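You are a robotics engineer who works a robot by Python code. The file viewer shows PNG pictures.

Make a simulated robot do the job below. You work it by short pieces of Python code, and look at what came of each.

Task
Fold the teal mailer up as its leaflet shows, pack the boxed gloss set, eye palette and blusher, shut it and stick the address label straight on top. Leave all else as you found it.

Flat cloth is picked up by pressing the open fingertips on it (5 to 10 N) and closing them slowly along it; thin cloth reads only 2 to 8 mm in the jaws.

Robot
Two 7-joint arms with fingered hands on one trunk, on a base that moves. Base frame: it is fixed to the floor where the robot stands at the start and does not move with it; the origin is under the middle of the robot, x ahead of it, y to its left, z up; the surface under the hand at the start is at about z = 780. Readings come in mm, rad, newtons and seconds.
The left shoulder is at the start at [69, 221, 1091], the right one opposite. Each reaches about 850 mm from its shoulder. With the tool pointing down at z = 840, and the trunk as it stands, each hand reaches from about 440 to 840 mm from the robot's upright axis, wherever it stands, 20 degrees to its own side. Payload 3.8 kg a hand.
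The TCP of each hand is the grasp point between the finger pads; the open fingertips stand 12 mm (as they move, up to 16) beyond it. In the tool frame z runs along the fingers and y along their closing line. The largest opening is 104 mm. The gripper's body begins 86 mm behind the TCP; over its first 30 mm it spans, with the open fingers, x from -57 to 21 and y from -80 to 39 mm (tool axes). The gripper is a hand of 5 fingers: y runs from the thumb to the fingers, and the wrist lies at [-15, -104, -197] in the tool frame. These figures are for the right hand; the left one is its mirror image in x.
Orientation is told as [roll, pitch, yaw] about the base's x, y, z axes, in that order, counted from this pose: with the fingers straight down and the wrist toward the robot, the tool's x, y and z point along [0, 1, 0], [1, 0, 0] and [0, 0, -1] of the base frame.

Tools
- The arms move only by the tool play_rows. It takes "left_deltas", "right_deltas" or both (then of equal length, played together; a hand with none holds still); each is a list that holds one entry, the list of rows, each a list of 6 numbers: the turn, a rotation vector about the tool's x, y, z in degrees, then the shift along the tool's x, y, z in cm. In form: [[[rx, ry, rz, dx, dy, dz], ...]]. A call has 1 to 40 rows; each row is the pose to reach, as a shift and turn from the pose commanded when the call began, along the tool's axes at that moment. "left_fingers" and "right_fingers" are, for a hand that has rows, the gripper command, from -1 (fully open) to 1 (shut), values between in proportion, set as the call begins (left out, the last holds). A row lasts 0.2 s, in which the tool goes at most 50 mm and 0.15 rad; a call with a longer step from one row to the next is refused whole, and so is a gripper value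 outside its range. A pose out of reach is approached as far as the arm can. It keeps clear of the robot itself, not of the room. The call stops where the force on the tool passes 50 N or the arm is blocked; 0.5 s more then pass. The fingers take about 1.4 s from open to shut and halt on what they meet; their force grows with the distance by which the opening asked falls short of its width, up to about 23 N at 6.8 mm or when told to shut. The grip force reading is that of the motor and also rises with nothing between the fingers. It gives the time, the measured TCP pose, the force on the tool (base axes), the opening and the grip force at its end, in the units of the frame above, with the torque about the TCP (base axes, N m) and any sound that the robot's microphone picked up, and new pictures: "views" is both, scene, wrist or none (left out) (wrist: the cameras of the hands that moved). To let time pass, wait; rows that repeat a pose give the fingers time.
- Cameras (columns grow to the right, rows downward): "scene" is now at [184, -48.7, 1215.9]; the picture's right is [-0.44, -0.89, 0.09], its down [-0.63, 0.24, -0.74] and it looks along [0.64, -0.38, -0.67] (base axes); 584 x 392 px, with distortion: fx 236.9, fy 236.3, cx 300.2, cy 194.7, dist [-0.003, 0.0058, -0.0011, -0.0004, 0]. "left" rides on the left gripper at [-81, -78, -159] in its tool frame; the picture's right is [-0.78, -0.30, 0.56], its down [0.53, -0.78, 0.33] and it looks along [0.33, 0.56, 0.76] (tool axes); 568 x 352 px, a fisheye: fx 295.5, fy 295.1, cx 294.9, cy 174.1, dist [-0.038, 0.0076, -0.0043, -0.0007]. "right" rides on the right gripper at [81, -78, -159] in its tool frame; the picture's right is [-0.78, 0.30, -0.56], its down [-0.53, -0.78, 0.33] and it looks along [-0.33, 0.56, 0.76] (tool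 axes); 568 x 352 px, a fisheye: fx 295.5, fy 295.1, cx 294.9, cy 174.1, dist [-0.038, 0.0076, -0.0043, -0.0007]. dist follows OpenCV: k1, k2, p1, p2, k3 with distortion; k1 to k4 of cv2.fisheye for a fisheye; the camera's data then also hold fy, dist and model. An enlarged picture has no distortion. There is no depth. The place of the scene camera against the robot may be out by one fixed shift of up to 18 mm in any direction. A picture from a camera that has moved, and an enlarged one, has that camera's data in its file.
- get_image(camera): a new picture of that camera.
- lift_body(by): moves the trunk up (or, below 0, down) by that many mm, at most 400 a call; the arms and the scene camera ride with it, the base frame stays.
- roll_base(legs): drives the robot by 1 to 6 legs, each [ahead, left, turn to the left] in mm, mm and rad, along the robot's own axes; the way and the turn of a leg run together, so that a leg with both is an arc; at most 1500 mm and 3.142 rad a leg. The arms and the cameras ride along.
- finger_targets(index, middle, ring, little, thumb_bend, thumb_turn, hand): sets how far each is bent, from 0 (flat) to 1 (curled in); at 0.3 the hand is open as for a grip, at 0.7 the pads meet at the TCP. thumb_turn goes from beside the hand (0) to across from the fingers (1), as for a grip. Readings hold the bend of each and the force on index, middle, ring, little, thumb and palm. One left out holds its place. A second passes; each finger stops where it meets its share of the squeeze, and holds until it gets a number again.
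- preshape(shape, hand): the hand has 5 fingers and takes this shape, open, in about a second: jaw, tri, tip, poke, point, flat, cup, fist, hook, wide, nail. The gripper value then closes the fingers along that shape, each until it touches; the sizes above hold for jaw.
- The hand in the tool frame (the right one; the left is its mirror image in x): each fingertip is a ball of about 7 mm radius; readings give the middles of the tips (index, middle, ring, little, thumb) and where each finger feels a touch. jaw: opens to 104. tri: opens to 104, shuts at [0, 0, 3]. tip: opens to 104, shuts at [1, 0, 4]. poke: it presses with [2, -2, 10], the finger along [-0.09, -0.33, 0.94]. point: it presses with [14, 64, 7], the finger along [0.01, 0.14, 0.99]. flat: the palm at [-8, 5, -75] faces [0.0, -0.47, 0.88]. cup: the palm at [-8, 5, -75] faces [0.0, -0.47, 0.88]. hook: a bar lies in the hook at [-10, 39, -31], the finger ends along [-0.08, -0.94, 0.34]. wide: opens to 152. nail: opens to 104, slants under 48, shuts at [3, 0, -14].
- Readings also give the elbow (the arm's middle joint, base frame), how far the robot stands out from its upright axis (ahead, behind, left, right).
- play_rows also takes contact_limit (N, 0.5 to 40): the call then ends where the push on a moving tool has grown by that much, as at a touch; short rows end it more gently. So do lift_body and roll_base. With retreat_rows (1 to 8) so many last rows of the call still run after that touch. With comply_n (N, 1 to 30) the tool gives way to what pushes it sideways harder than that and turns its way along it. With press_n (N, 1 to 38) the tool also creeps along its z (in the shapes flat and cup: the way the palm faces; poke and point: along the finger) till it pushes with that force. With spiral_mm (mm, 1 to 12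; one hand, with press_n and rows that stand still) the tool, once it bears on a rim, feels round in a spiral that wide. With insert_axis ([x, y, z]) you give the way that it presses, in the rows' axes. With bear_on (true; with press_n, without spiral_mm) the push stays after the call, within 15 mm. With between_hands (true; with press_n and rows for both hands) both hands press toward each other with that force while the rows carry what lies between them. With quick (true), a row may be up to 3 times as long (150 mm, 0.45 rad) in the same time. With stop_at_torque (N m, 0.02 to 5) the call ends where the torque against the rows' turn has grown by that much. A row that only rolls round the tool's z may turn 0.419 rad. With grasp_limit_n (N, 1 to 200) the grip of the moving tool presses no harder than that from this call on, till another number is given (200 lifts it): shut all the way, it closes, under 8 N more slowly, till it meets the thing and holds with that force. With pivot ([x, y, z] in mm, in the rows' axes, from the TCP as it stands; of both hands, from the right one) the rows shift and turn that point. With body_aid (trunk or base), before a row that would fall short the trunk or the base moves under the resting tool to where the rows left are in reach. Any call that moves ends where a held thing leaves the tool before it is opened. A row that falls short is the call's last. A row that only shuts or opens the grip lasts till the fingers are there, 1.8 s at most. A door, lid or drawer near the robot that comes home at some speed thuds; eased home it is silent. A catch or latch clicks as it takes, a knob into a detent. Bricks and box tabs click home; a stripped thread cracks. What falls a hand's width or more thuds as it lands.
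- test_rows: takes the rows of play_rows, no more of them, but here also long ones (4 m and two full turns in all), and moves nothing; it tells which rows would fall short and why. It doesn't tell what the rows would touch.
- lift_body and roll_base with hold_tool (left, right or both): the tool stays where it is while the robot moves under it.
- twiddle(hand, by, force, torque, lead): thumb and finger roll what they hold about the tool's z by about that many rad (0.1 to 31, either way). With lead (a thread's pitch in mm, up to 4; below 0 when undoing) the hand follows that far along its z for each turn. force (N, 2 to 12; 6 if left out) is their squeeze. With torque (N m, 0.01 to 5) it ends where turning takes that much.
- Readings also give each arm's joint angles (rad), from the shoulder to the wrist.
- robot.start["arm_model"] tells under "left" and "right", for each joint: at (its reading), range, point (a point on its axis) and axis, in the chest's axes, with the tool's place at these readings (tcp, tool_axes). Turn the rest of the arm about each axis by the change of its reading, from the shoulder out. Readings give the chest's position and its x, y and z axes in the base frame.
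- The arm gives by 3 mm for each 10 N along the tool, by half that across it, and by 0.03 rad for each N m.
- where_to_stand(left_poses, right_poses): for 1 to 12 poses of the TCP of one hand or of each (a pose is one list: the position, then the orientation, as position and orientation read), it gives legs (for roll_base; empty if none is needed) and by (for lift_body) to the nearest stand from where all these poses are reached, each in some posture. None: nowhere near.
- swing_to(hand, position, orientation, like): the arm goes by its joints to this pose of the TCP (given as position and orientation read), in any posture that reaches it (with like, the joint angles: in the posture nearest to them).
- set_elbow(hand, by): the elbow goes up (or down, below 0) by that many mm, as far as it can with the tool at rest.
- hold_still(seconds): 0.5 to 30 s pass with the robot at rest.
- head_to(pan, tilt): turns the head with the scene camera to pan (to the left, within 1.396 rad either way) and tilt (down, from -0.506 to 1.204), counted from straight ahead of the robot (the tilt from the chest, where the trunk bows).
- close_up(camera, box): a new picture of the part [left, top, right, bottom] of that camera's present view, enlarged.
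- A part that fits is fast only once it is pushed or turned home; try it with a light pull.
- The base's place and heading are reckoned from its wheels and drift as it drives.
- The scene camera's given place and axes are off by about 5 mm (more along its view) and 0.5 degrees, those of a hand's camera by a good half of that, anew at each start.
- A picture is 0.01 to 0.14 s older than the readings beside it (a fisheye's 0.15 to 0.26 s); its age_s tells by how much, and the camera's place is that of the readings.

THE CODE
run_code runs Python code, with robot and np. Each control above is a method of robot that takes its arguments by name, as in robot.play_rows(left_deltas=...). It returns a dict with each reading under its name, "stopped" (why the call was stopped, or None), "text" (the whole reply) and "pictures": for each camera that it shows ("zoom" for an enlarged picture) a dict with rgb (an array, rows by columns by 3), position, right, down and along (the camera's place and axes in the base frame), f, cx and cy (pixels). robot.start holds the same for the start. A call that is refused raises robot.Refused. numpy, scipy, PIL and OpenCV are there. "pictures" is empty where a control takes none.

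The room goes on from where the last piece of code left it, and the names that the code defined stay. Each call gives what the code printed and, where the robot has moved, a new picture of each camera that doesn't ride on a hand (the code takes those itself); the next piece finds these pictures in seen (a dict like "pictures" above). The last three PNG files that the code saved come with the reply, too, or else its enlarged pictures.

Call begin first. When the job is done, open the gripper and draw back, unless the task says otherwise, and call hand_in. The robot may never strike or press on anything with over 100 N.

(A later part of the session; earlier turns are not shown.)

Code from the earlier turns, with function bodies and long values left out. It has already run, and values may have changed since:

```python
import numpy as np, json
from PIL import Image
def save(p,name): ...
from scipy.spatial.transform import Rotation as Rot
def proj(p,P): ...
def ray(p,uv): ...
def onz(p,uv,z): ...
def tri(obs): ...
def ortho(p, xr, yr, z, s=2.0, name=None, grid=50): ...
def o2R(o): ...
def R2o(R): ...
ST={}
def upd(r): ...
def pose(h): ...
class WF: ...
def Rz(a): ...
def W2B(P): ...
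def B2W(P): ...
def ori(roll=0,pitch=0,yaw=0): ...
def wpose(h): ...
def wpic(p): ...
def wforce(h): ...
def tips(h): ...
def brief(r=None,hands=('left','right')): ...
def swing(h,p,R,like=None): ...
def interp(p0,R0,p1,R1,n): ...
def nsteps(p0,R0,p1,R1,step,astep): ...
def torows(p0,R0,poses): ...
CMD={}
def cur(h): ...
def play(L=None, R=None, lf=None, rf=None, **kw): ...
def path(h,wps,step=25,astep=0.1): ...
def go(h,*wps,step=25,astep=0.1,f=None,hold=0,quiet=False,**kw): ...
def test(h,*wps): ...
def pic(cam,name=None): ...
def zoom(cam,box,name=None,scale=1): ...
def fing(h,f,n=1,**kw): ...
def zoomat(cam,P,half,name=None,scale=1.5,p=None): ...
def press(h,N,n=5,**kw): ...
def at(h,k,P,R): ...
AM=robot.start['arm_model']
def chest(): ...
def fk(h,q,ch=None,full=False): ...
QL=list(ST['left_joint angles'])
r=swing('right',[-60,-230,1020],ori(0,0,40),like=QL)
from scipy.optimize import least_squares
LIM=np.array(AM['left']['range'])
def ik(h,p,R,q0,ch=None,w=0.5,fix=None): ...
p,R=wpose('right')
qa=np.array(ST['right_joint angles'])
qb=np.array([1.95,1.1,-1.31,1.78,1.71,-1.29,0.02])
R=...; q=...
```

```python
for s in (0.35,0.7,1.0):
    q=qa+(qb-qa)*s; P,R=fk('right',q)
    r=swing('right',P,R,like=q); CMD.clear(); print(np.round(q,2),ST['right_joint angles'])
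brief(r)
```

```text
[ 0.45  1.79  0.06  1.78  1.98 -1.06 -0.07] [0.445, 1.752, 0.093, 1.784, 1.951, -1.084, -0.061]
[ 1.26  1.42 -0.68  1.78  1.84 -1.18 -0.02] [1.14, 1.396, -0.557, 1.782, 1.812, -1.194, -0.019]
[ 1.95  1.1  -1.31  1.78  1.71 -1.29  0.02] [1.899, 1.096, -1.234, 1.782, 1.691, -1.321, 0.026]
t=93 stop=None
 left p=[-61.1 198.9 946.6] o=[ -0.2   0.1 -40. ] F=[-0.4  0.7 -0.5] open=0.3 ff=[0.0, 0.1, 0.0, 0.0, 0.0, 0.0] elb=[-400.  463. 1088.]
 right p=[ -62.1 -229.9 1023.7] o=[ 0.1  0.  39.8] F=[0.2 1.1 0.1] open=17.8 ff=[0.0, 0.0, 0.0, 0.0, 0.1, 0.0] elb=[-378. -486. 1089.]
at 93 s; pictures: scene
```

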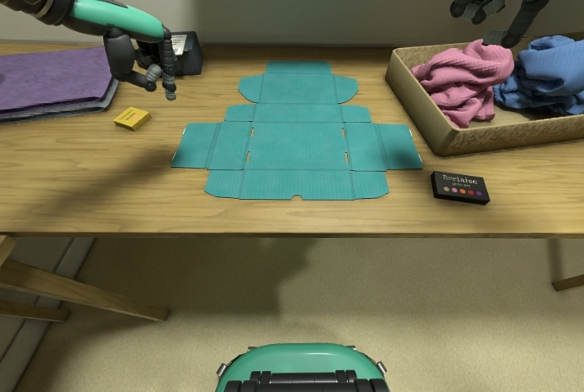

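```python
def brief(r=None,hands=('left','right')):
    if r is None: r=ST
    s='t=%.0f stop=%s'%(r['clock'],(r['stopped'] or '')[:110])
    for h in hands:
        p,R=wpose(h)
        s+='\n %s p=%s o=%s F=%s open=%s ff=%s'%(h,np.round(p,1),np.round(np.degrees(R2o(R)),1),np.round(wforce(h),1),r.get(h+'_opening'),r.get(h+'_finger forces'))
    known=('clock','left_','right_','trunk travel','robot x','stands out','chest','head pan','left joints allow','right joints allow','stopped in','left finger','right finger')
    extra=[l for l in r['text'].split('\n') if not l.startswith(known)]
    if extra: s+='\n EXTRA: '+' | '.join(extra)
    print(s)
def down(h,z,N=2,step=2):
    p=cur(h)[0].copy(); p[2]=z
    return go(h,p,step=step,contact_limit=N)
r=upd(robot.preshape(shape='tip',hand='left'))
RL=ori(0,0,-75)
go('left',([30,55,860],RL),([30,55,803],RL),f=-0.15,hold=3)
down('left',785)
press('left',8,bear_on=True); print(tips('left')[[0,4]])
RR=ori(0,0,5)
go('right',at('right',4,[-172,-60,900],RR),at('right',4,[-172,-60,797],RR),hold=2)
r=go('right',at('right',4,[-172,-60,782],RR),step=2,contact_limit=2)
press('right',2.5); print(tips('right')[4])
```

```text
t=97 stop=
 left p=[ 31.9  55.5 804.5] o=[  0.3   0.  -74.4] F=[-0.1 -0.2 -0.1] open=58.8 ff=[0.1, 0.0, 0.1, 0.0, 0.0, 0.1]
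t=99 stop=stopped in row 6 (left hand): the force on the tool changed by as much as was asked; the commanded pose now li
 left p=[ 31.5  55.6 793.6] o=[  0.3  -0.1 -74.4] F=[0.7 0.3 1.5] open=58.0 ff=[1.3, 0.1, 0.1, 0.1, 0.0, 0.0]
t=100 stop=
 left p=[ 31.1  55.2 793.6] o=[  0.5  -0.3 -74.5] F=[0.7 0.9 7.5] open=60.1 ff=[5.5, 0.1, 0.0, 0.0, 2.6, 0.0]
[[ 40.29068057  20.37740736 790.01218882]
 [ 21.41212877  91.72932491 790.07656627]]
t=105 stop=
 right p=[-144.8  -58.6  780.8] o=[-0.2  0.2  5.1] F=[ 0.3 -0.8  0.4] open=17.8 ff=[0.0, 0.0, 0.0, 0.0, 0.1, 0.1]
t=106 stop=stopped in row 6 (right hand): the force on the tool changed by as much as was asked; the commanded pose now l
 right p=[-146.   -59.9  772.6] o=[-0.2  0.2  5.1] F=[-0.2  0.7  1.1] open=17.7 ff=[0.0, 0.1, 0.0, 0.0, 0.4, 0.1]
t=108 stop=
 right p=[-145.5  -60.   772.2] o=[-0.2  0.2  5.1] F=[-0.9 -0.5  2. ] open=17.5 ff=[0.1, 0.0, 0.0, 0.0, 2.5, 0.0]
[-171.73185771  -59.94449493  787.79770604]
at 108 s; pictures: scene
```

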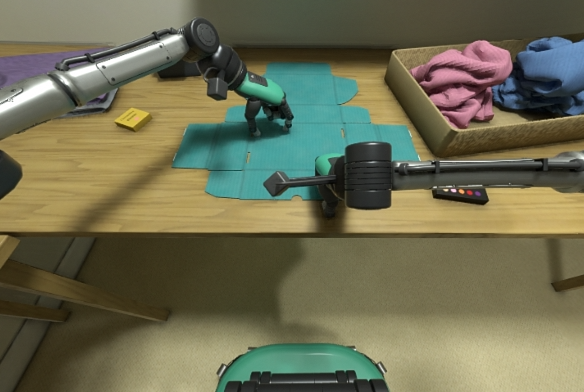

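```python
def sheet(ims,name,cols=3,w=480):
    ims=[Image.fromarray(np.asarray(i['rgb']).astype(np.uint8)) if isinstance(i,dict) else i for i in ims]
    ims=[i.resize((w,int(i.height*w/i.width)),Image.LANCZOS) for i in ims]
    hh=max(i.height for i in ims); rows=(len(ims)+cols-1)//cols
    S=Image.new('RGB',(w*min(cols,len(ims)),hh*rows))
    for k,i in enumerate(ims): S.paste(i,((k%cols)*w,(k//cols)*hh))
    S.save(name)
ims=[]
p0,R0=cur('right'); p0=p0.copy(); p0[2]-=0.5
for d in [6,9,12,15,18,21]:
    r=go('right',(p0+[d,0,0],R0),step=2,hold=2,quiet=True)
    print(d,np.round(tips('right')[4],1),np.round(wforce('right'),1),ST['right_finger forces'][4],np.round(wforce('left'),1))
    ims.append(zoomat('right',tips('right')[4],50))
    if wforce('right')[0]<-5: break
sheet(ims,'a.png')
```

```text
6 [-166.5  -59.5  788.7] [-1.7 -0.6  5.4] 4.4 [ 0.7 -0.1  8.7]
9 [-162.9  -59.1  787.7] [-1.2 -0.4  4.6] 4.7 [ 0.2 -0.7  7.7]
12 [-163.1  -59.9  788.4] [-5.  -1.2  5.7] 8.3 [ 0.7 -1.6  6.2]
15 [-158.9  -59.5  788.8] [-5.2 -0.9  5.4] 8.7 [ 1.6 -0.2  7.5]
at 112 s; pictures: scene, a.png
```

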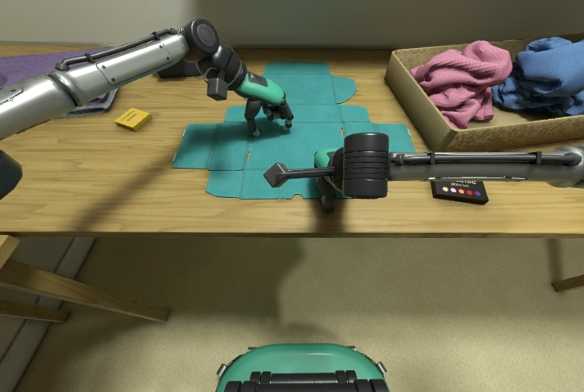

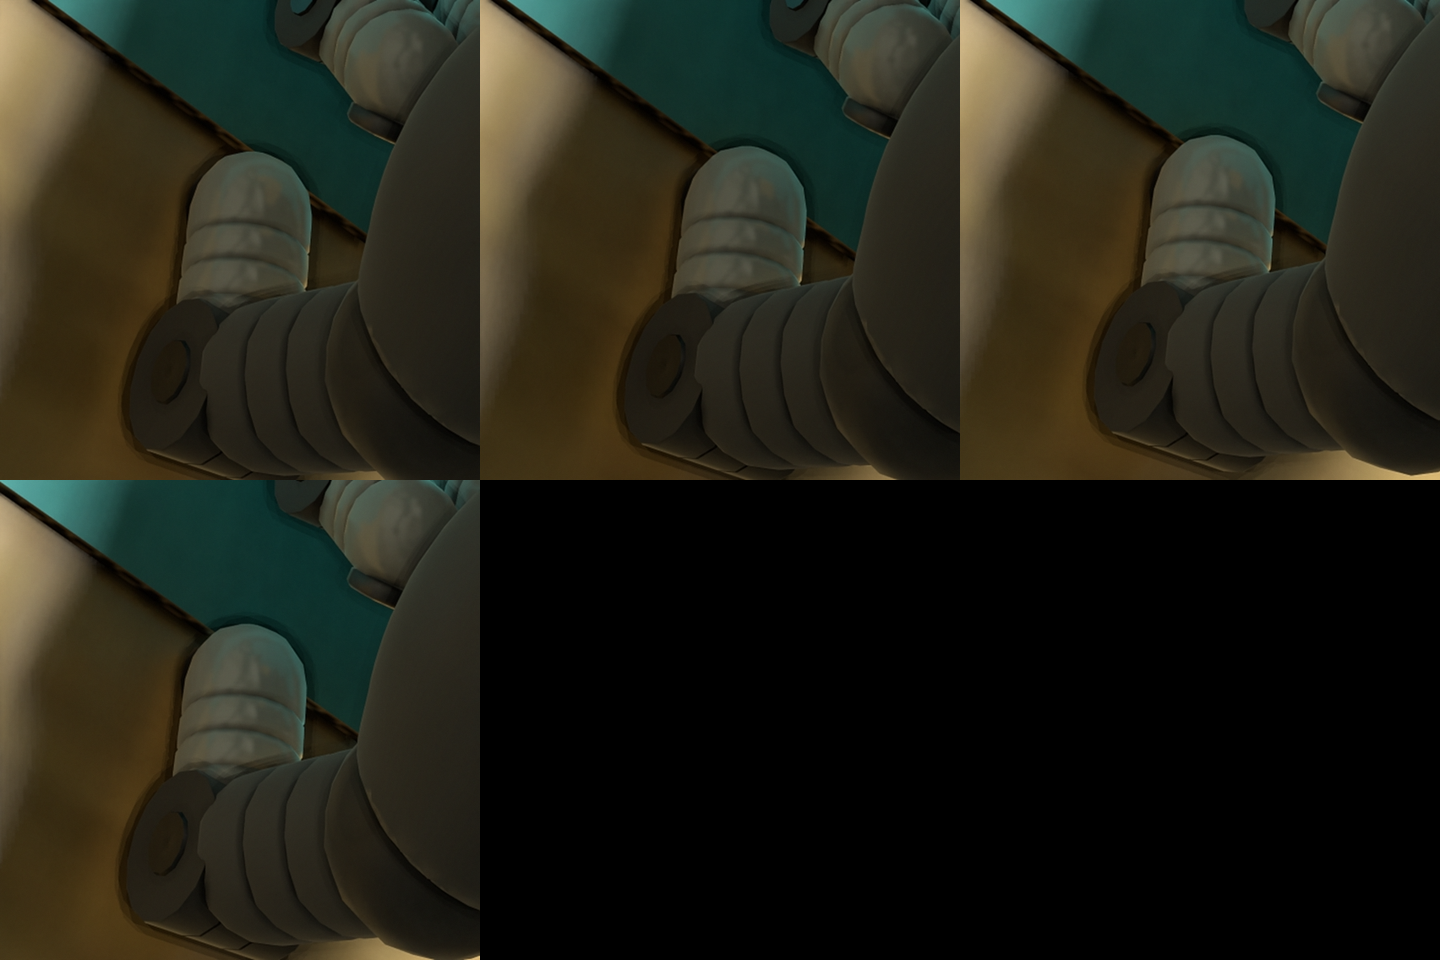

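```python
p0,R0=cur('right'); p0=p0.copy(); ims=[]
for th in [2,4,8,14,20,28]:
    t=np.radians(th)
    r=go('right',(p0+[76*(1-np.cos(t)),0,76*np.sin(t)],R0),step=2,hold=2,quiet=True)
    print(th,np.round(tips('right')[4],1),np.round(wforce('right'),1),ST['right_finger forces'][4],np.round(wforce('left'),1))
    ims.append(zoomat('right',tips('right')[4],70))
    if ST['right_finger forces'][4]<0.3: break
sheet(ims,'a.png')
```

```text
2 [-157.9  -61.3  787.8] [-3.5 -0.3  0.5] 3.3 [-0.1  0.3  7.5]
4 [-157.2  -60.4  789.4] [-3.2 -0.2 -1.4] 2.5 [ 0.7 -1.1  6.5]
8 [-154.1  -60.2  797.2] [-0.6  0.4 -0.9] 0.1 [ 0.3 -0.1  8.6]
at 114 s; pictures: scene, a.png
```

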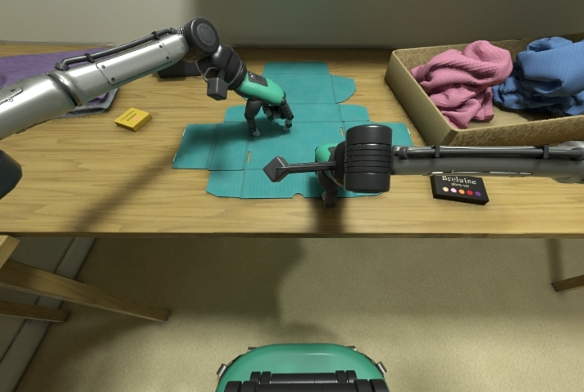

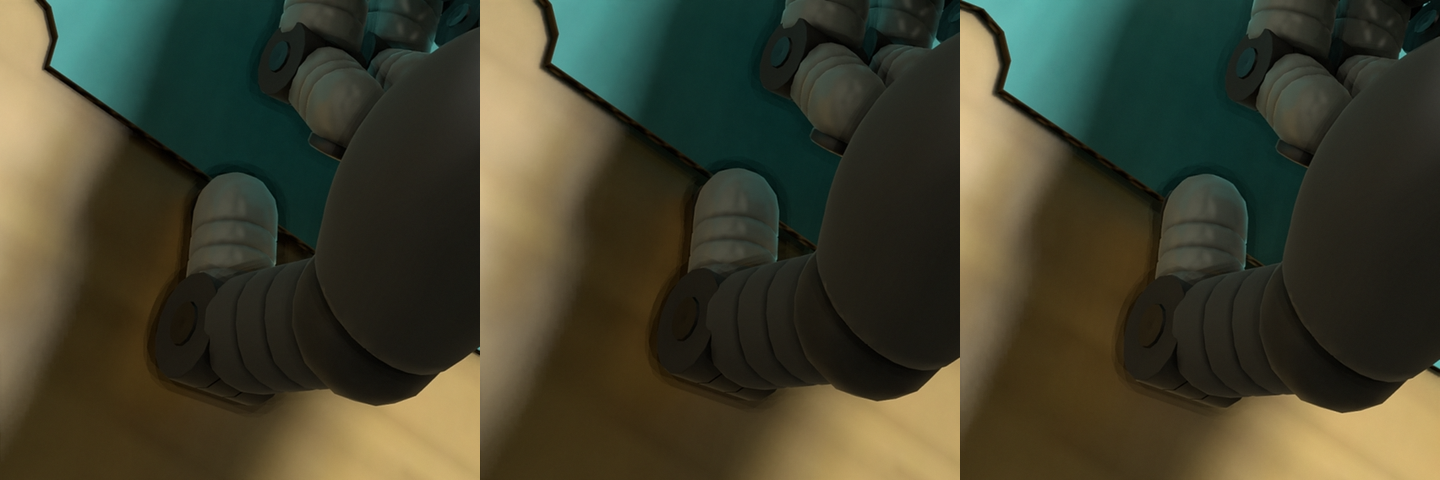

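```python
go('right',cur('right')[0]+[-10,0,60],([-100,-170,960],ori(0,0,10)))
CMD.pop('left',None)
p0,R0=cur('left')
seq=path('left',[p0+[-40,45,0]],step=4)
r=play(L=seq,press_n=5,insert_axis=[0,0,1]); brief(r,('left',))
go('left',wpose('left')[0]+[0,0,40],([-60,200,960],ori(0,0,-10)))
L1=pic('left'); R1=pic('right')
ortho(L1,(-250,370),(-300,360),784,1.6,'a.png',50)
ortho(R1,(-250,370),(-300,360),784,1.6,'b.png',50)
```

```text
t=117 stop=
 right p=[ -98.6 -170.8  958.9] o=[ 0.1 -0.2  9.8] F=[ 0.  -0.1  0. ] open=17.8 ff=[0.0, 0.1, 0.0, 0.1, 0.0, 0.1]
t=120 stop=
 left p=[ -7.1  99.9 795.5] o=[  0.6   0.1 -74.7] F=[ 1.9 -1.9  5.3] open=55.3 ff=[1.0, 0.1, 0.0, 0.0, 4.1, 0.0]
t=124 stop=
 left p=[-58.9 202.6 954.7] o=[ -0.1   0.2 -10. ] F=[ 0.3 -0.1  0.4] open=58.0 ff=[0.0, 0.1, 0.0, 0.0, 0.0, 0.0]
at 124 s; pictures: scene, a.png, b.png
```

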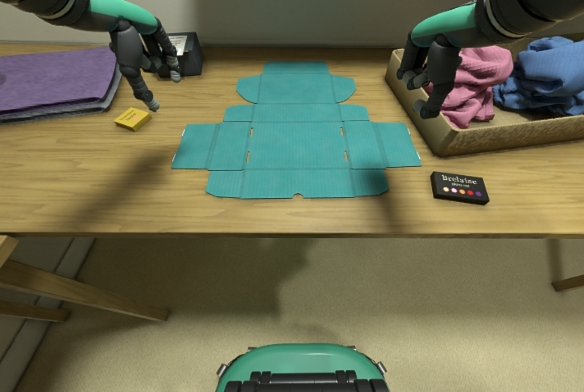

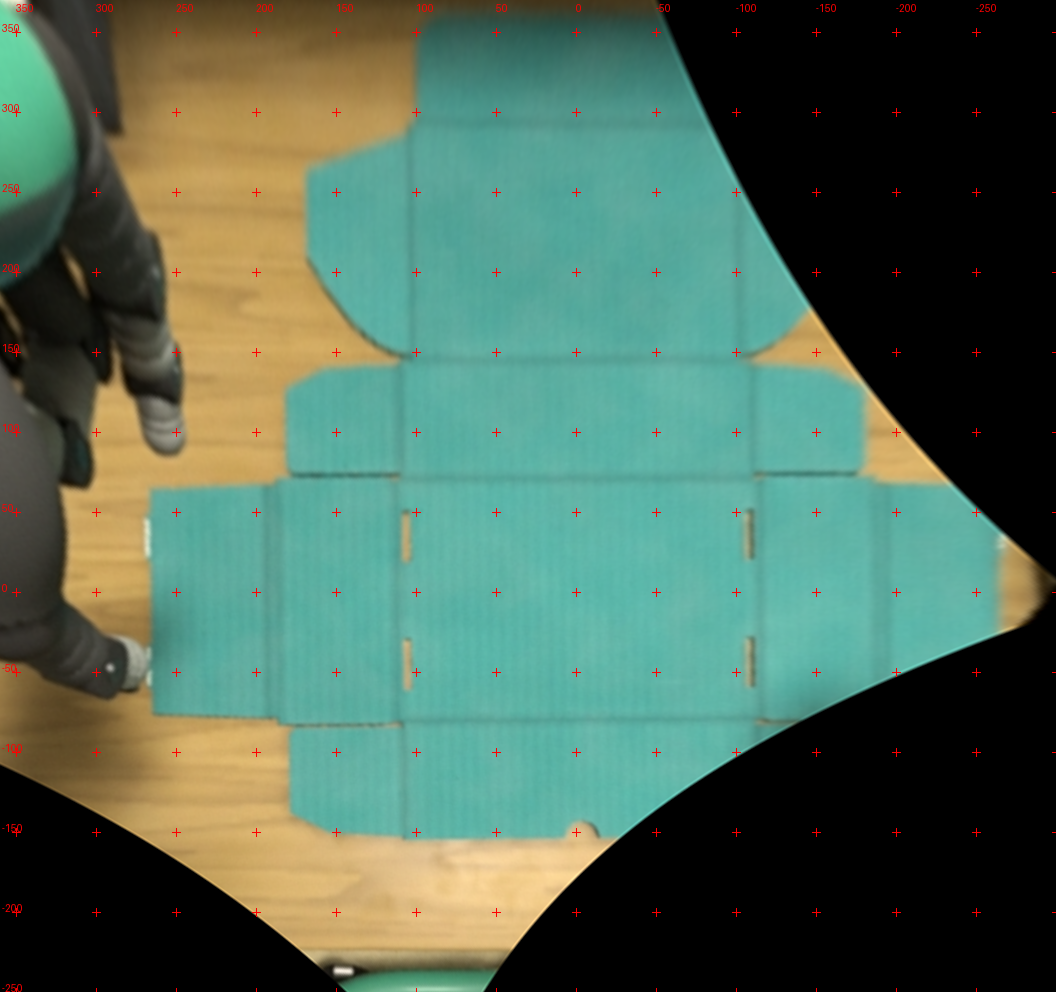

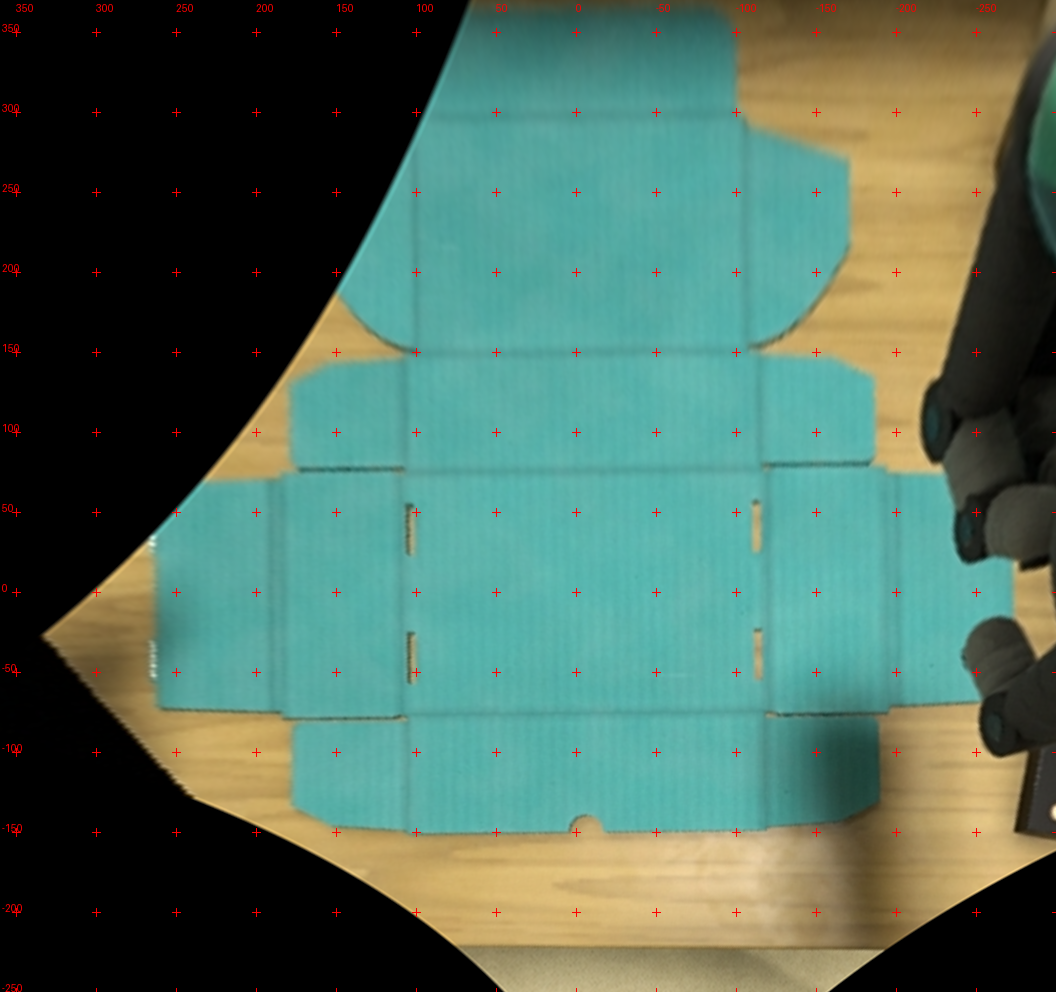

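```python
r=upd(robot.preshape(shape='jaw',hand='left'))
RL=ori(0,0,-45)
go('left',([0,10,860],RL),([0,10,803],RL),f=-1,hold=3)
down('left',785)
press('left',8); print(tips('left'))
p0,R0=cur('left')
seq=path('left',[p0+[-20,22,0]],step=3)
r=play(L=seq,press_n=8,insert_axis=[0,0,1]); brief(r,('left',))
R2=pic('right'); ortho(R2,(-250,370),(-300,360),784,1.2,'b.png',50)
```

```text
t=128 stop=
 left p=[ -1.   11.4 798.3] o=[ -0.2   0.  -45. ] F=[ 0.6 -0.3 -0.3] open=102.2 ff=[0.0, 0.0, 0.0, 0.1, 0.0, 0.0]
t=129 stop=stopped in row 5 (left hand): the force on the tool changed by as much as was asked; the commanded pose now li
 left p=[-2.000e-01  1.330e+01  7.941e+02] o=[ -0.2  -0.1 -45. ] F=[-0.4 -0.3  0.2] open=102.2 ff=[0.0, 0.0, 0.0, 0.0, 0.0, 0.0]
t=131 stop=
 left p=[ -0.8  10.4 792.2] o=[  0.2  -1.3 -45. ] F=[-1.8  1.4  8.9] open=102.3 ff=[0.0, 7.5, 0.0, 0.1, 0.3, 0.0]
[[ 37.0077197  -34.83842758 790.97601592]
 [ 48.68732664 -23.60345643 790.03145005]
 [ 61.00192081 -13.86854159 793.21927116]
 [ 69.34684066   1.03519207 812.77153538]
 [-42.85176395  52.30546959 789.09344917]]
t=133 stop=
 left p=[-19.1  30.7 793.2] o=[  0.1  -1.4 -45.3] F=[ 2.2 -2.   9. ] open=93.9 ff=[0.0, 8.1, 0.1, 0.0, 0.6, 0.1]
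at 134 s; pictures: scene, b.png
```

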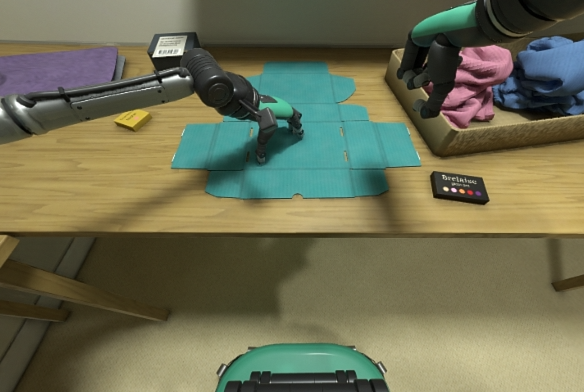

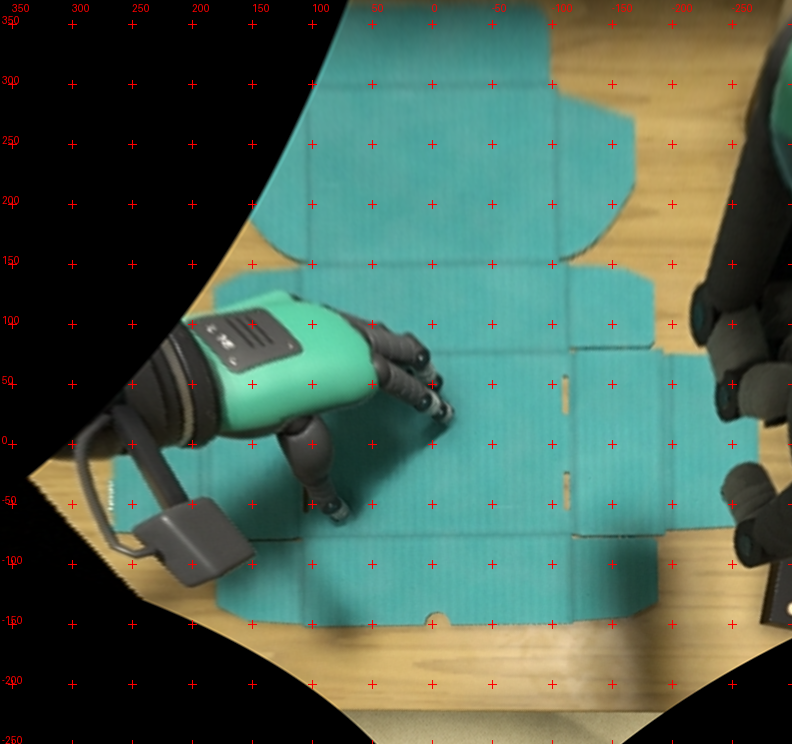

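```python
go('left',wpose('left')[0]+[0,0,50])
r=upd(robot.preshape(shape='flat',hand='left')); r=upd(robot.hold_still(seconds=0.5)); print(r['left_fingertips'],r['left_bend'])
RL=ori(0,0,-30)
go('left',at('left',1,[60,0,850],RL),at('left',1,[60,0,800],RL),hold=3)
down('left',760)
press('left',6); print(tips('left'))
p0,R0=cur('left')
seq=path('left',[p0+[-20,22,0]],step=3)
r=play(L=seq,press_n=6,insert_axis=[0,0,1]); brief(r,('left',))
R2=pic('right'); ortho(R2,(-250,370),(-300,360),784,1.2,'b.png',50)
```

```text
t=136 stop=
 left p=[-19.8  33.5 837.6] o=[ -0.5   0.  -45.1] F=[-0.4  0.4 -0.3] open=102.2 ff=[0.1, 0.1, 0.0, 0.0, 0.0, 0.1]
[[-11.1, 93.9, -22.3], [9.7, 107.0, -19.3], [32.9, 98.0, -23.7], [54.2, 74.1, -34.0], [-41.1, 56.9, -47.4]] [0.01, 0.0, 0.0, 0.02, 0.7, 0.0]
t=140 stop=
 left p=[-39.6  49.1 775.1] o=[  0.    1.5 -30. ] F=[-0.2  1.4 -0.4] open=0.1 ff=[0.0, 0.0, 0.1, 0.1, 0.1, 0.0]
t=141 stop=stopped in row 5 (left hand): the force on the tool changed by as much as was asked; the commanded pose now li
 left p=[-39.8  46.5 770.7] o=[ -0.1   1.2 -29.9] F=[-0.1 -0.3  1.9] open=0.1 ff=[0.0, 1.6, 0.0, 0.0, 0.0, 0.1]
t=143 stop=
 left p=[-39.   47.9 768.8] o=[ -0.    0.5 -29.9] F=[ 0.7 -0.   3.7] open=0.1 ff=[0.5, 3.8, 0.0, 0.1, 0.0, 0.0]
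[[ 37.07776029  -9.18706519 790.6512921 ]
 [ 59.51596962   4.22368021 789.03615441]
 [ 62.58080349  27.59964566 791.61705206]
 [ 54.59438908  57.66370896 803.81456339]
 [ -9.71301467 -16.23173826 815.68598723]]
t=145 stop=
 left p=[-58.4  69.2 767.7] o=[  0.2   0.2 -30.2] F=[ 1.1 -2.1  6.6] open=0.1 ff=[0.0, 6.2, 0.2, 0.1, 0.0, 0.1]
at 145 s; pictures: scene, b.png
```

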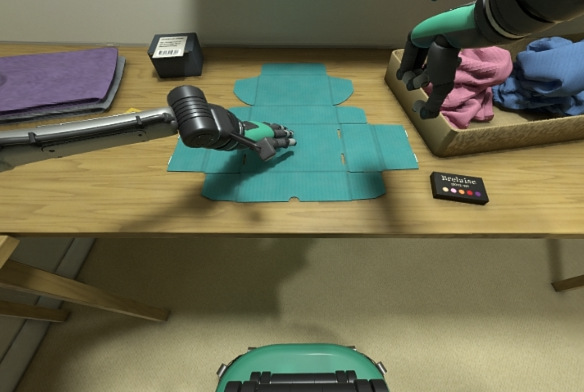

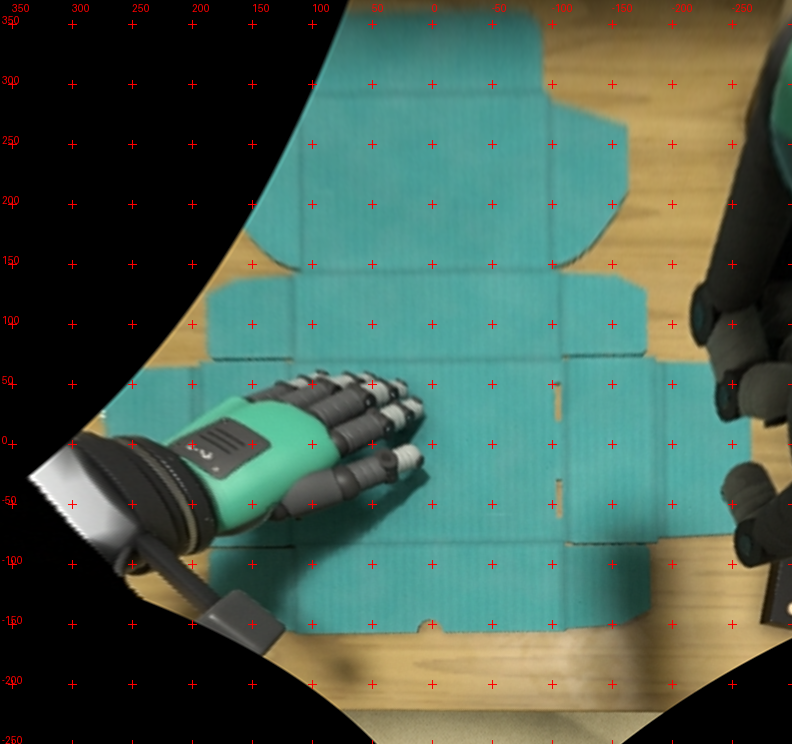

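```python
go('left',wpose('left')[0]+[0,0,60],([-80,260,930],ori(0,0,-10)))
RR=ori(0,0,75)
go('right',at('right',4,[100,-197,880],RR),at('right',4,[100,-197,797],RR),hold=3)
down('right',760); print(tips('right')[4])
p0,R0=cur('right'); p0=p0.copy()
go('right',(p0+[0,58,0],R0),step=4); print(tips('right')[4])
go('right',cur('right')[0]+[0,-8,0],cur('right')[0]+[0,-8,60],([-60,-150,950],ori(0,0,10)))
R2=pic('right'); ortho(R2,(-250,370),(-300,360),784,1.5,'b.png',50)
```

```text
t=148 stop=
 left p=[-79.2 259.8 928.7] o=[ 0.2  1.4 -9.7] F=[ 0.1 -0.2 -0.5] open=0.1 ff=[0.0, 0.1, 0.1, 0.0, 0.0, 0.0]
t=151 stop=
 right p=[ 102.9 -173.9  866. ] o=[-0.1 -0.3 73. ] F=[0.  0.3 0. ] open=17.8 ff=[0.1, 0.1, 0.0, 0.0, 0.1, 0.0]
 EXTRA: right hand out of reach, approached as far as the arm can: row 12 (row 12: the arm is stretched; short by 7.0 mm and 0.035 rad)
t=158 stop=
 right p=[ 101.  -174.8  801.1] o=[ 0.  -0.2 72.8] F=[ 0.3  0.5 -0.3] open=17.8 ff=[0.1, 0.0, 0.1, 0.0, 0.1, 0.1]
 EXTRA: right hand out of reach, approached as far as the arm can: row 1 (row 1: the arm is stretched; short by 18.0 mm and 0.0 rad)
[  91.01920328 -198.73906411  815.99668028]
t=162 stop=
 right p=[  98.9 -117.6  802.9] o=[-0.3 -0.2 73. ] F=[ 0.   0.  -0.4] open=17.8 ff=[0.1, 0.0, 0.0, 0.0, 0.1, 0.1]
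[  88.92318612 -141.59653129  817.78201048]
t=166 stop=
 right p=[ -63.3 -150.   950.3] o=[-0.2 -0.3 10.3] F=[ 0.  -0.2  1.1] open=17.8 ff=[0.1, 0.1, 0.1, 0.0, 0.1, 0.0]
at 166 s; pictures: scene, b.png
```

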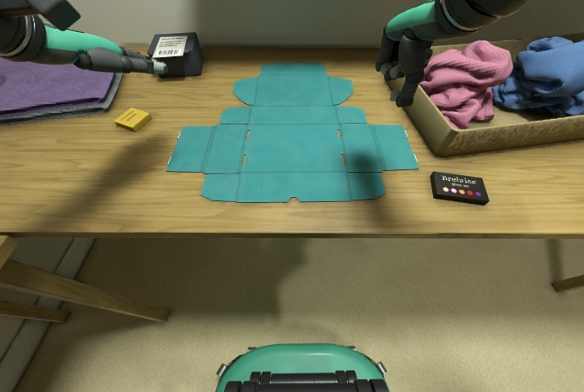

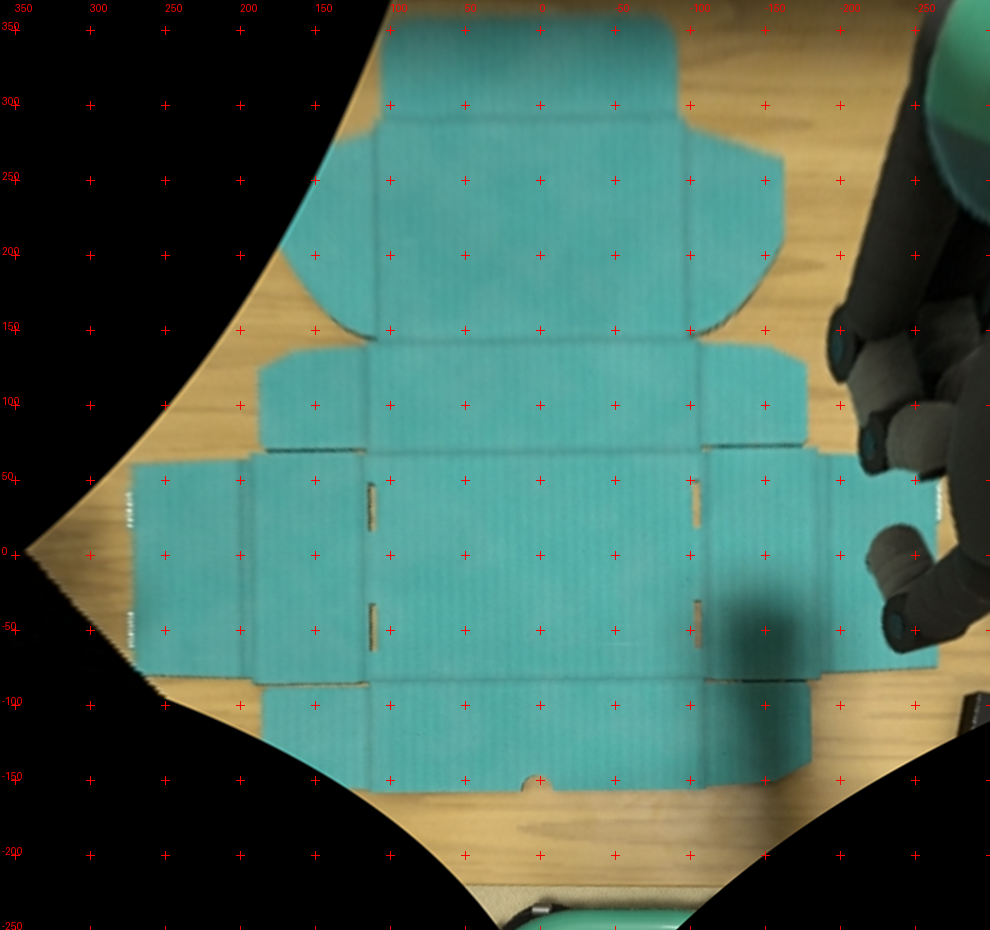

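```python
class Short(Exception): pass
_play0=play
def play(L=None,R=None,lf=None,rf=None,allow_short=False,**kw):
    r=_play0(L=L,R=R,lf=lf,rf=rf,**kw)
    if 'out of reach' in r['text'] and not allow_short:
        brief(r); raise Short('short')
    return r
def base(legs,**kw):
    r=upd(robot.roll_base(legs=legs,**kw)); CMD.clear(); brief(r)
    x,y,hd=r['robot x, y, heading']; print('base',np.round(B2W([x,y,0]),1),round(np.degrees(hd-WF.psi),2),r['stands out']); return r
base([[100,55,0]])
r=upd(robot.head_to(pan=0,tilt=0.8))
R2=pic('right'); ortho(R2,(-250,370),(-300,360),784,1.5,'b.png',50)
```

```text
t=167 stop=
 left p=[ 20.8 312.3 929.3] o=[ 0.3  1.3 -9.8] F=[ 0.  -0.2  0.6] open=0.1 ff=[0.0, 0.0, 0.0, 0.0, 0.1, 0.1]
 right p=[ 37.3 -95.6 952.4] o=[-0.1 -0.3 10.1] F=[-0.2  0.   0.6] open=17.8 ff=[0.1, 0.0, 0.1, 0.0, 0.0, 0.0]
base [-512.   39.    0.] 0.17 [650.0, 335.0, 566.0, 505.0]
at 168 s; pictures: scene, b.png
```

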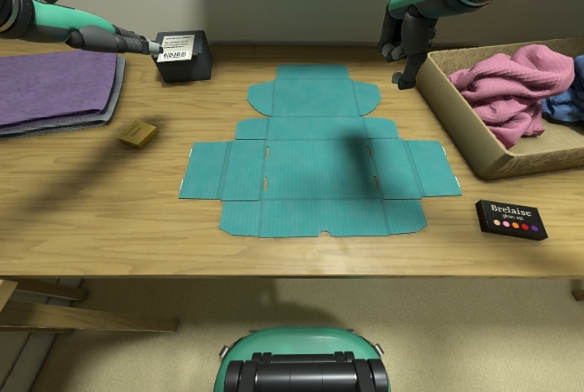

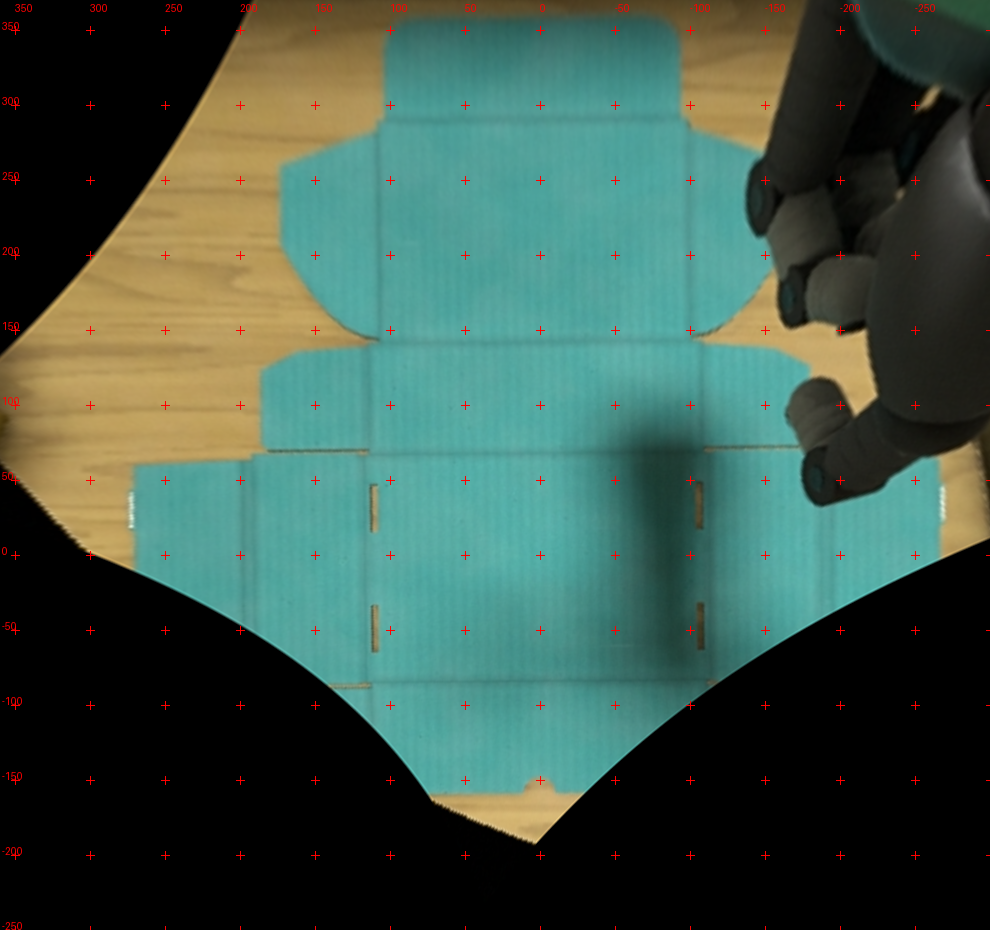

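```python
RR=ori(0,0,60)
go('right',at('right',4,[92,-196,880],RR),at('right',4,[92,-196,797],RR),hold=3)
down('right',760); print(tips('right')[4])
p0,R0=cur('right'); p0=p0.copy()
go('right',(p0+[0,60,0],R0),step=4); print(tips('right')[4])
go('right',cur('right')[0]+[0,-8,0],cur('right')[0]+[0,-8,60],([-60,-130,970],ori(0,0,10)))
R2=pic('right'); ortho(R2,(-250,370),(-300,360),784,1.5,'b.png',50)
```

```text
t=172 stop=
 right p=[ 107.3 -174.8  782.8] o=[ 0.1  0.  59.8] F=[-0.8  0.2  0. ] open=17.8 ff=[0.1, 0.0, 0.1, 0.0, 0.0, 0.0]
t=174 stop=stopped in row 7 (right hand): the force on the tool changed by as much as was asked; the commanded pose now l
 right p=[ 107.6 -175.6  772.6] o=[ 0.1  0.  59.8] F=[0.2 0.1 1. ] open=17.5 ff=[0.0, 0.0, 0.0, 0.1, 0.7, 0.0]
[  92.56595023 -196.74279899  787.6023925 ]
t=177 stop=
 right p=[ 107.3 -117.1  771.9] o=[ 0.1  0.  59.8] F=[-0.7 -0.1  0.3] open=17.9 ff=[0.0, 0.1, 0.0, 0.0, 1.1, 0.1]
[  93.33097646 -139.15843565  786.5009927 ]
t=180 stop=
 right p=[ -61.1 -131.2  969.5] o=[ 0.1 -0.6 10. ] F=[ 0.4 -0.5  0.3] open=17.7 ff=[0.1, 0.0, 0.1, 0.0, 0.0, 0.0]
at 180 s; pictures: scene, b.png
```

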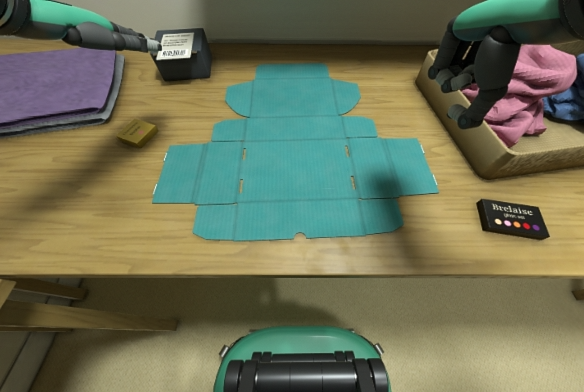

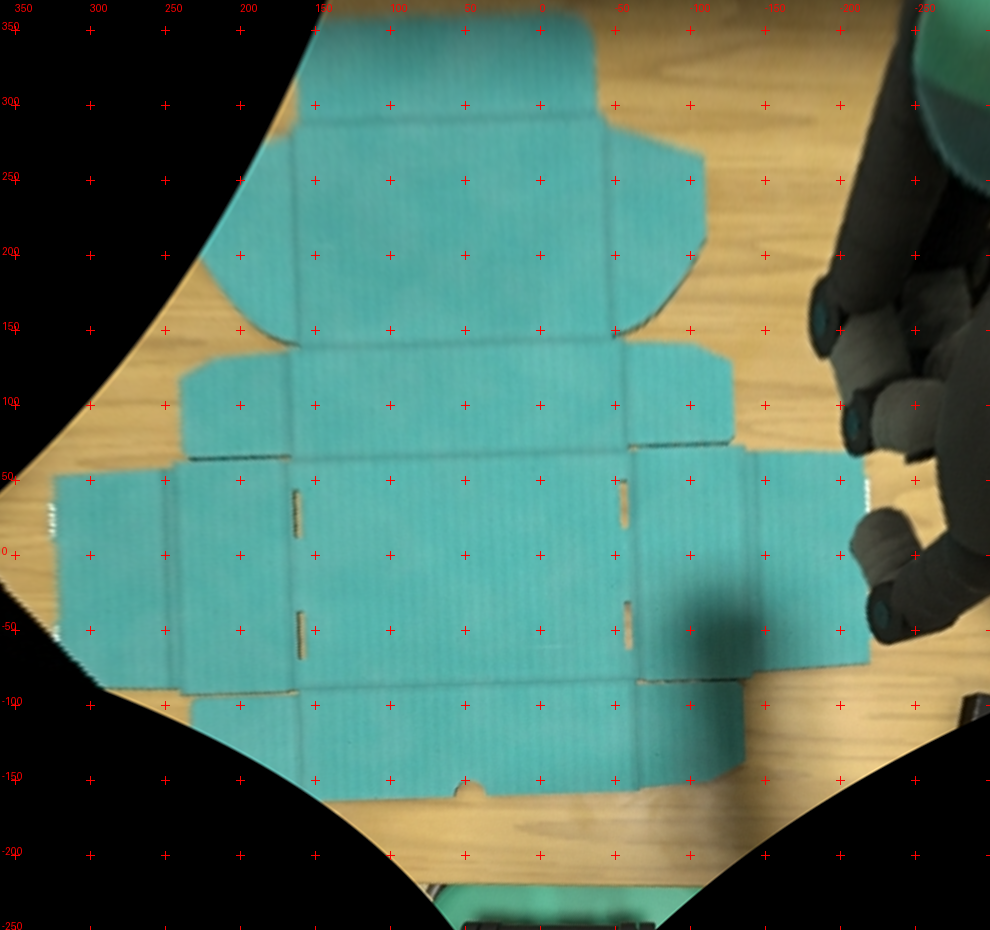

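```python
class BX: u=-9.5; v=52.; a=np.radians(1.7)
ZT=781.
def X(u,v,z=0): return np.array([BX.u,BX.v,ZT])+Rz(BX.a)@np.array([u,v,z],float)
def Xi(P): return (Rz(-BX.a)@(np.asarray(P,float)-np.array([BX.u,BX.v,ZT])).T).T
def bori(r=0,p=0,y=0): return Rz(BX.a)@ori(r,p,y)
r=upd(robot.preshape(shape='tip',hand='left'))
RL=bori(0,0,-75)
go('left',(X(35,-10,80),RL),(X(35,-10,22),RL),f=-1,hold=3)
down('left',780)
press('left',20,bear_on=True); print(Xi(tips('left')[[0,4]]))
RR=bori(0,0,5)
go('right',at('right',4,X(-168,-24,100),RR),at('right',4,X(-168,-24,16),RR),hold=3)
down('right',760); print(Xi(tips('right')[4]))
p0,R0=cur('right'); p0=p0.copy()
for d in [6,9,12,14,16,18,20,22]:
    r=go('right',(p0+[d,0,-0.3],R0),step=2,hold=2,quiet=True)
    print(d,np.round(Xi(tips('right')[4]),1),np.round(wforce('right'),1),ST['right_finger forces'][4],np.round(wforce('left'),1))
    if wforce('right')[0]<-8: break
zoomat('right',tips('right')[4],60,'a.png',1.2)
```

```text
t=185 stop=
 left p=[ 26.1  45.  803.6] o=[ -0.2   0.2 -73.3] F=[ 0.4 -0.8  1.1] open=98.2 ff=[0.0, 0.1, 0.1, 0.0, 0.1, 0.1]
t=187 stop=stopped in row 9 (left hand): the force on the tool changed by as much as was asked; the commanded pose now li
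 left p=[ 24.2  42.5 791.9] o=[ -0.2   0.1 -73.3] F=[ 0.7 -0.2  2.3] open=99.8 ff=[1.2, 0.1, 0.0, 0.0, 0.7, 0.0]
t=189 stop=
 left p=[ 26.6  42.9 789.8] o=[  0.1  -0.2 -73.3] F=[-2.6  2.4 20.3] open=99.8 ff=[9.3, 0.0, 0.1, 0.0, 11.2, 0.1]
[[ 51.39152017 -68.00059782   6.73982236]
 [ 20.38767059  47.62018191   7.86080764]]
t=192 stop=
 left p=[ 26.8  41.5 788.2] o=[  0.1  -0.8 -73.2] F=[-0.2  0.3 18.9] open=99.8 ff=[11.2, 0.0, 0.0, 0.0, 7.6, 0.0]
 right p=[-119.2  -28.1  900.5] o=[ 0.  -0.1  7.7] F=[0.8 0.1 0.8] open=17.7 ff=[0.0, 0.0, 0.0, 0.1, 0.0, 0.0]
 EXTRA: right hand out of reach, approached as far as the arm can: row 7 (row 7: joint 4 at its end (1 is at the shoulder); short by 23.0 mm and 0.0 rad)
Traceback (most recent call last):
  File "code30", line 13, in <module>
    go('right',at('right',4,X(-168,-24,100),RR),at('right',4,X(-168,-24,16),RR),hold=3)
    ~~^^^^^^^^^^^^^^^^^^^^^^^^^^^^^^^^^^^^^^^^^^^^^^^^^^^^^^^^^^^^^^^^^^^^^^^^^^^^^^^^^
  File "code9", line 68, in go
    r=play(L=seq,lf=f,**kw) if h=='left' else play(R=seq,rf=f,**kw)
                                              ~~~~^^^^^^^^^^^^^^^^^
  File "code28", line 7, in play
    brief(r); raise Short('short')
              ^^^^^^^^^^^^^^^^^^^^
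Short: short
at 192 s; pictures: scene
```

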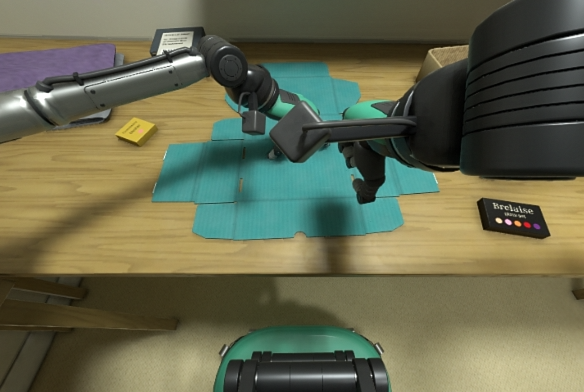

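```python
CMD.clear()
go('left',wpose('left')[0]+[0,0,50],quiet=True)
go('right',([-40,-100,930],ori(0,0,10)),quiet=True)
base([[-110,5,0]])
RL=bori(0,0,-70)
go('left',(X(30,-10,60),RL),(X(30,-10,18),RL),f=-1,hold=3,quiet=True)
down('left',780)
press('left',20,bear_on=True); print(Xi(tips('left')[[0,4]]))
RR=bori(0,0,5)
go('right',at('right',4,X(-168,-24,100),RR),at('right',4,X(-168,-24,16),RR),hold=3)
down('right',760); print(Xi(tips('right')[4]))
p0,R0=cur('right'); p0=p0.copy()
for d in [6,9,12,14,16,18,20,22]:
    r=go('right',(p0+[d,0,-0.3],R0),step=2,hold=2,quiet=True)
    print(d,np.round(Xi(tips('right')[4]),1),np.round(wforce('right'),1),ST['right_finger forces'][4],np.round(wforce('left'),1))
    if wforce('right')[0]<-8: break
zoomat('right',tips('right')[4],60,'a.png',1.2)
```

```text
t=196 stop=
 left p=[-84.7  46.3 828.9] o=[  0.1  -0.1 -73.5] F=[ 0.3 -0.3 -1.1] open=97.1 ff=[0.1, 0.1, 0.0, 0.1, 0.0, 0.0]
 right p=[-153.   -95.   931.7] o=[-0.2 -0.1  9.7] F=[-0.3 -0.7 -0.5] open=17.7 ff=[0.0, 0.0, 0.1, 0.0, 0.1, 0.1]
base [-617.6   39.6    0. ] -0.17 [603.0, 371.0, 444.0, 529.0]
t=201 stop=stopped in row 6 (left hand): the force on the tool changed by as much as was asked; the commanded pose now li
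 left p=[ 21.9  43.2 791. ] o=[ -0.1   0.1 -68.1] F=[ 0.4 -0.7  1.1] open=90.5 ff=[0.4, 0.0, 0.1, 0.0, 0.5, 0.0]
t=203 stop=
 left p=[ 22.8  40.5 790.8] o=[  0.1  -0.9 -68.2] F=[ 0.5 -0.5 20. ] open=90.5 ff=[10.5, 0.1, 0.0, 0.0, 9.5, 0.1]
[[ 50.00452694 -63.80808204   8.06930104]
 [ 10.95404642  45.98258497   8.60726829]]
t=206 stop=
 right p=[-151.5   24.   781.8] o=[ 0.2 -0.3  6.9] F=[0.4 0.9 0. ] open=17.7 ff=[0.0, 0.0, 0.0, 0.0, 0.1, 0.0]
t=208 stop=stopped in row 8 (right hand): the force on the tool changed by as much as was asked; the commanded pose now l
 right p=[-150.6   24.8  771.5] o=[0.1 0.1 6.8] F=[ 0.1 -0.1 -0.3] open=17.6 ff=[0.0, 0.1, 0.1, 0.1, 1.1, 0.0]
[-167.64305689  -24.21417241    5.82688469]
6 [-160.9  -24.8    7. ] [-1.  -0.4  2.7] 2.7 [ 0.2  1.1 19.6]
9 [-160.6  -25.     7.6] [-6.5 -0.4  5.3] 10.7 [ 2.5  0.8 18.5]
12 [-161.2  -24.4    6.8] [-9.6 -1.   7.1] 13.3 [ 2.7  1.6 19.7]
at 214 s; pictures: scene, a.png
```

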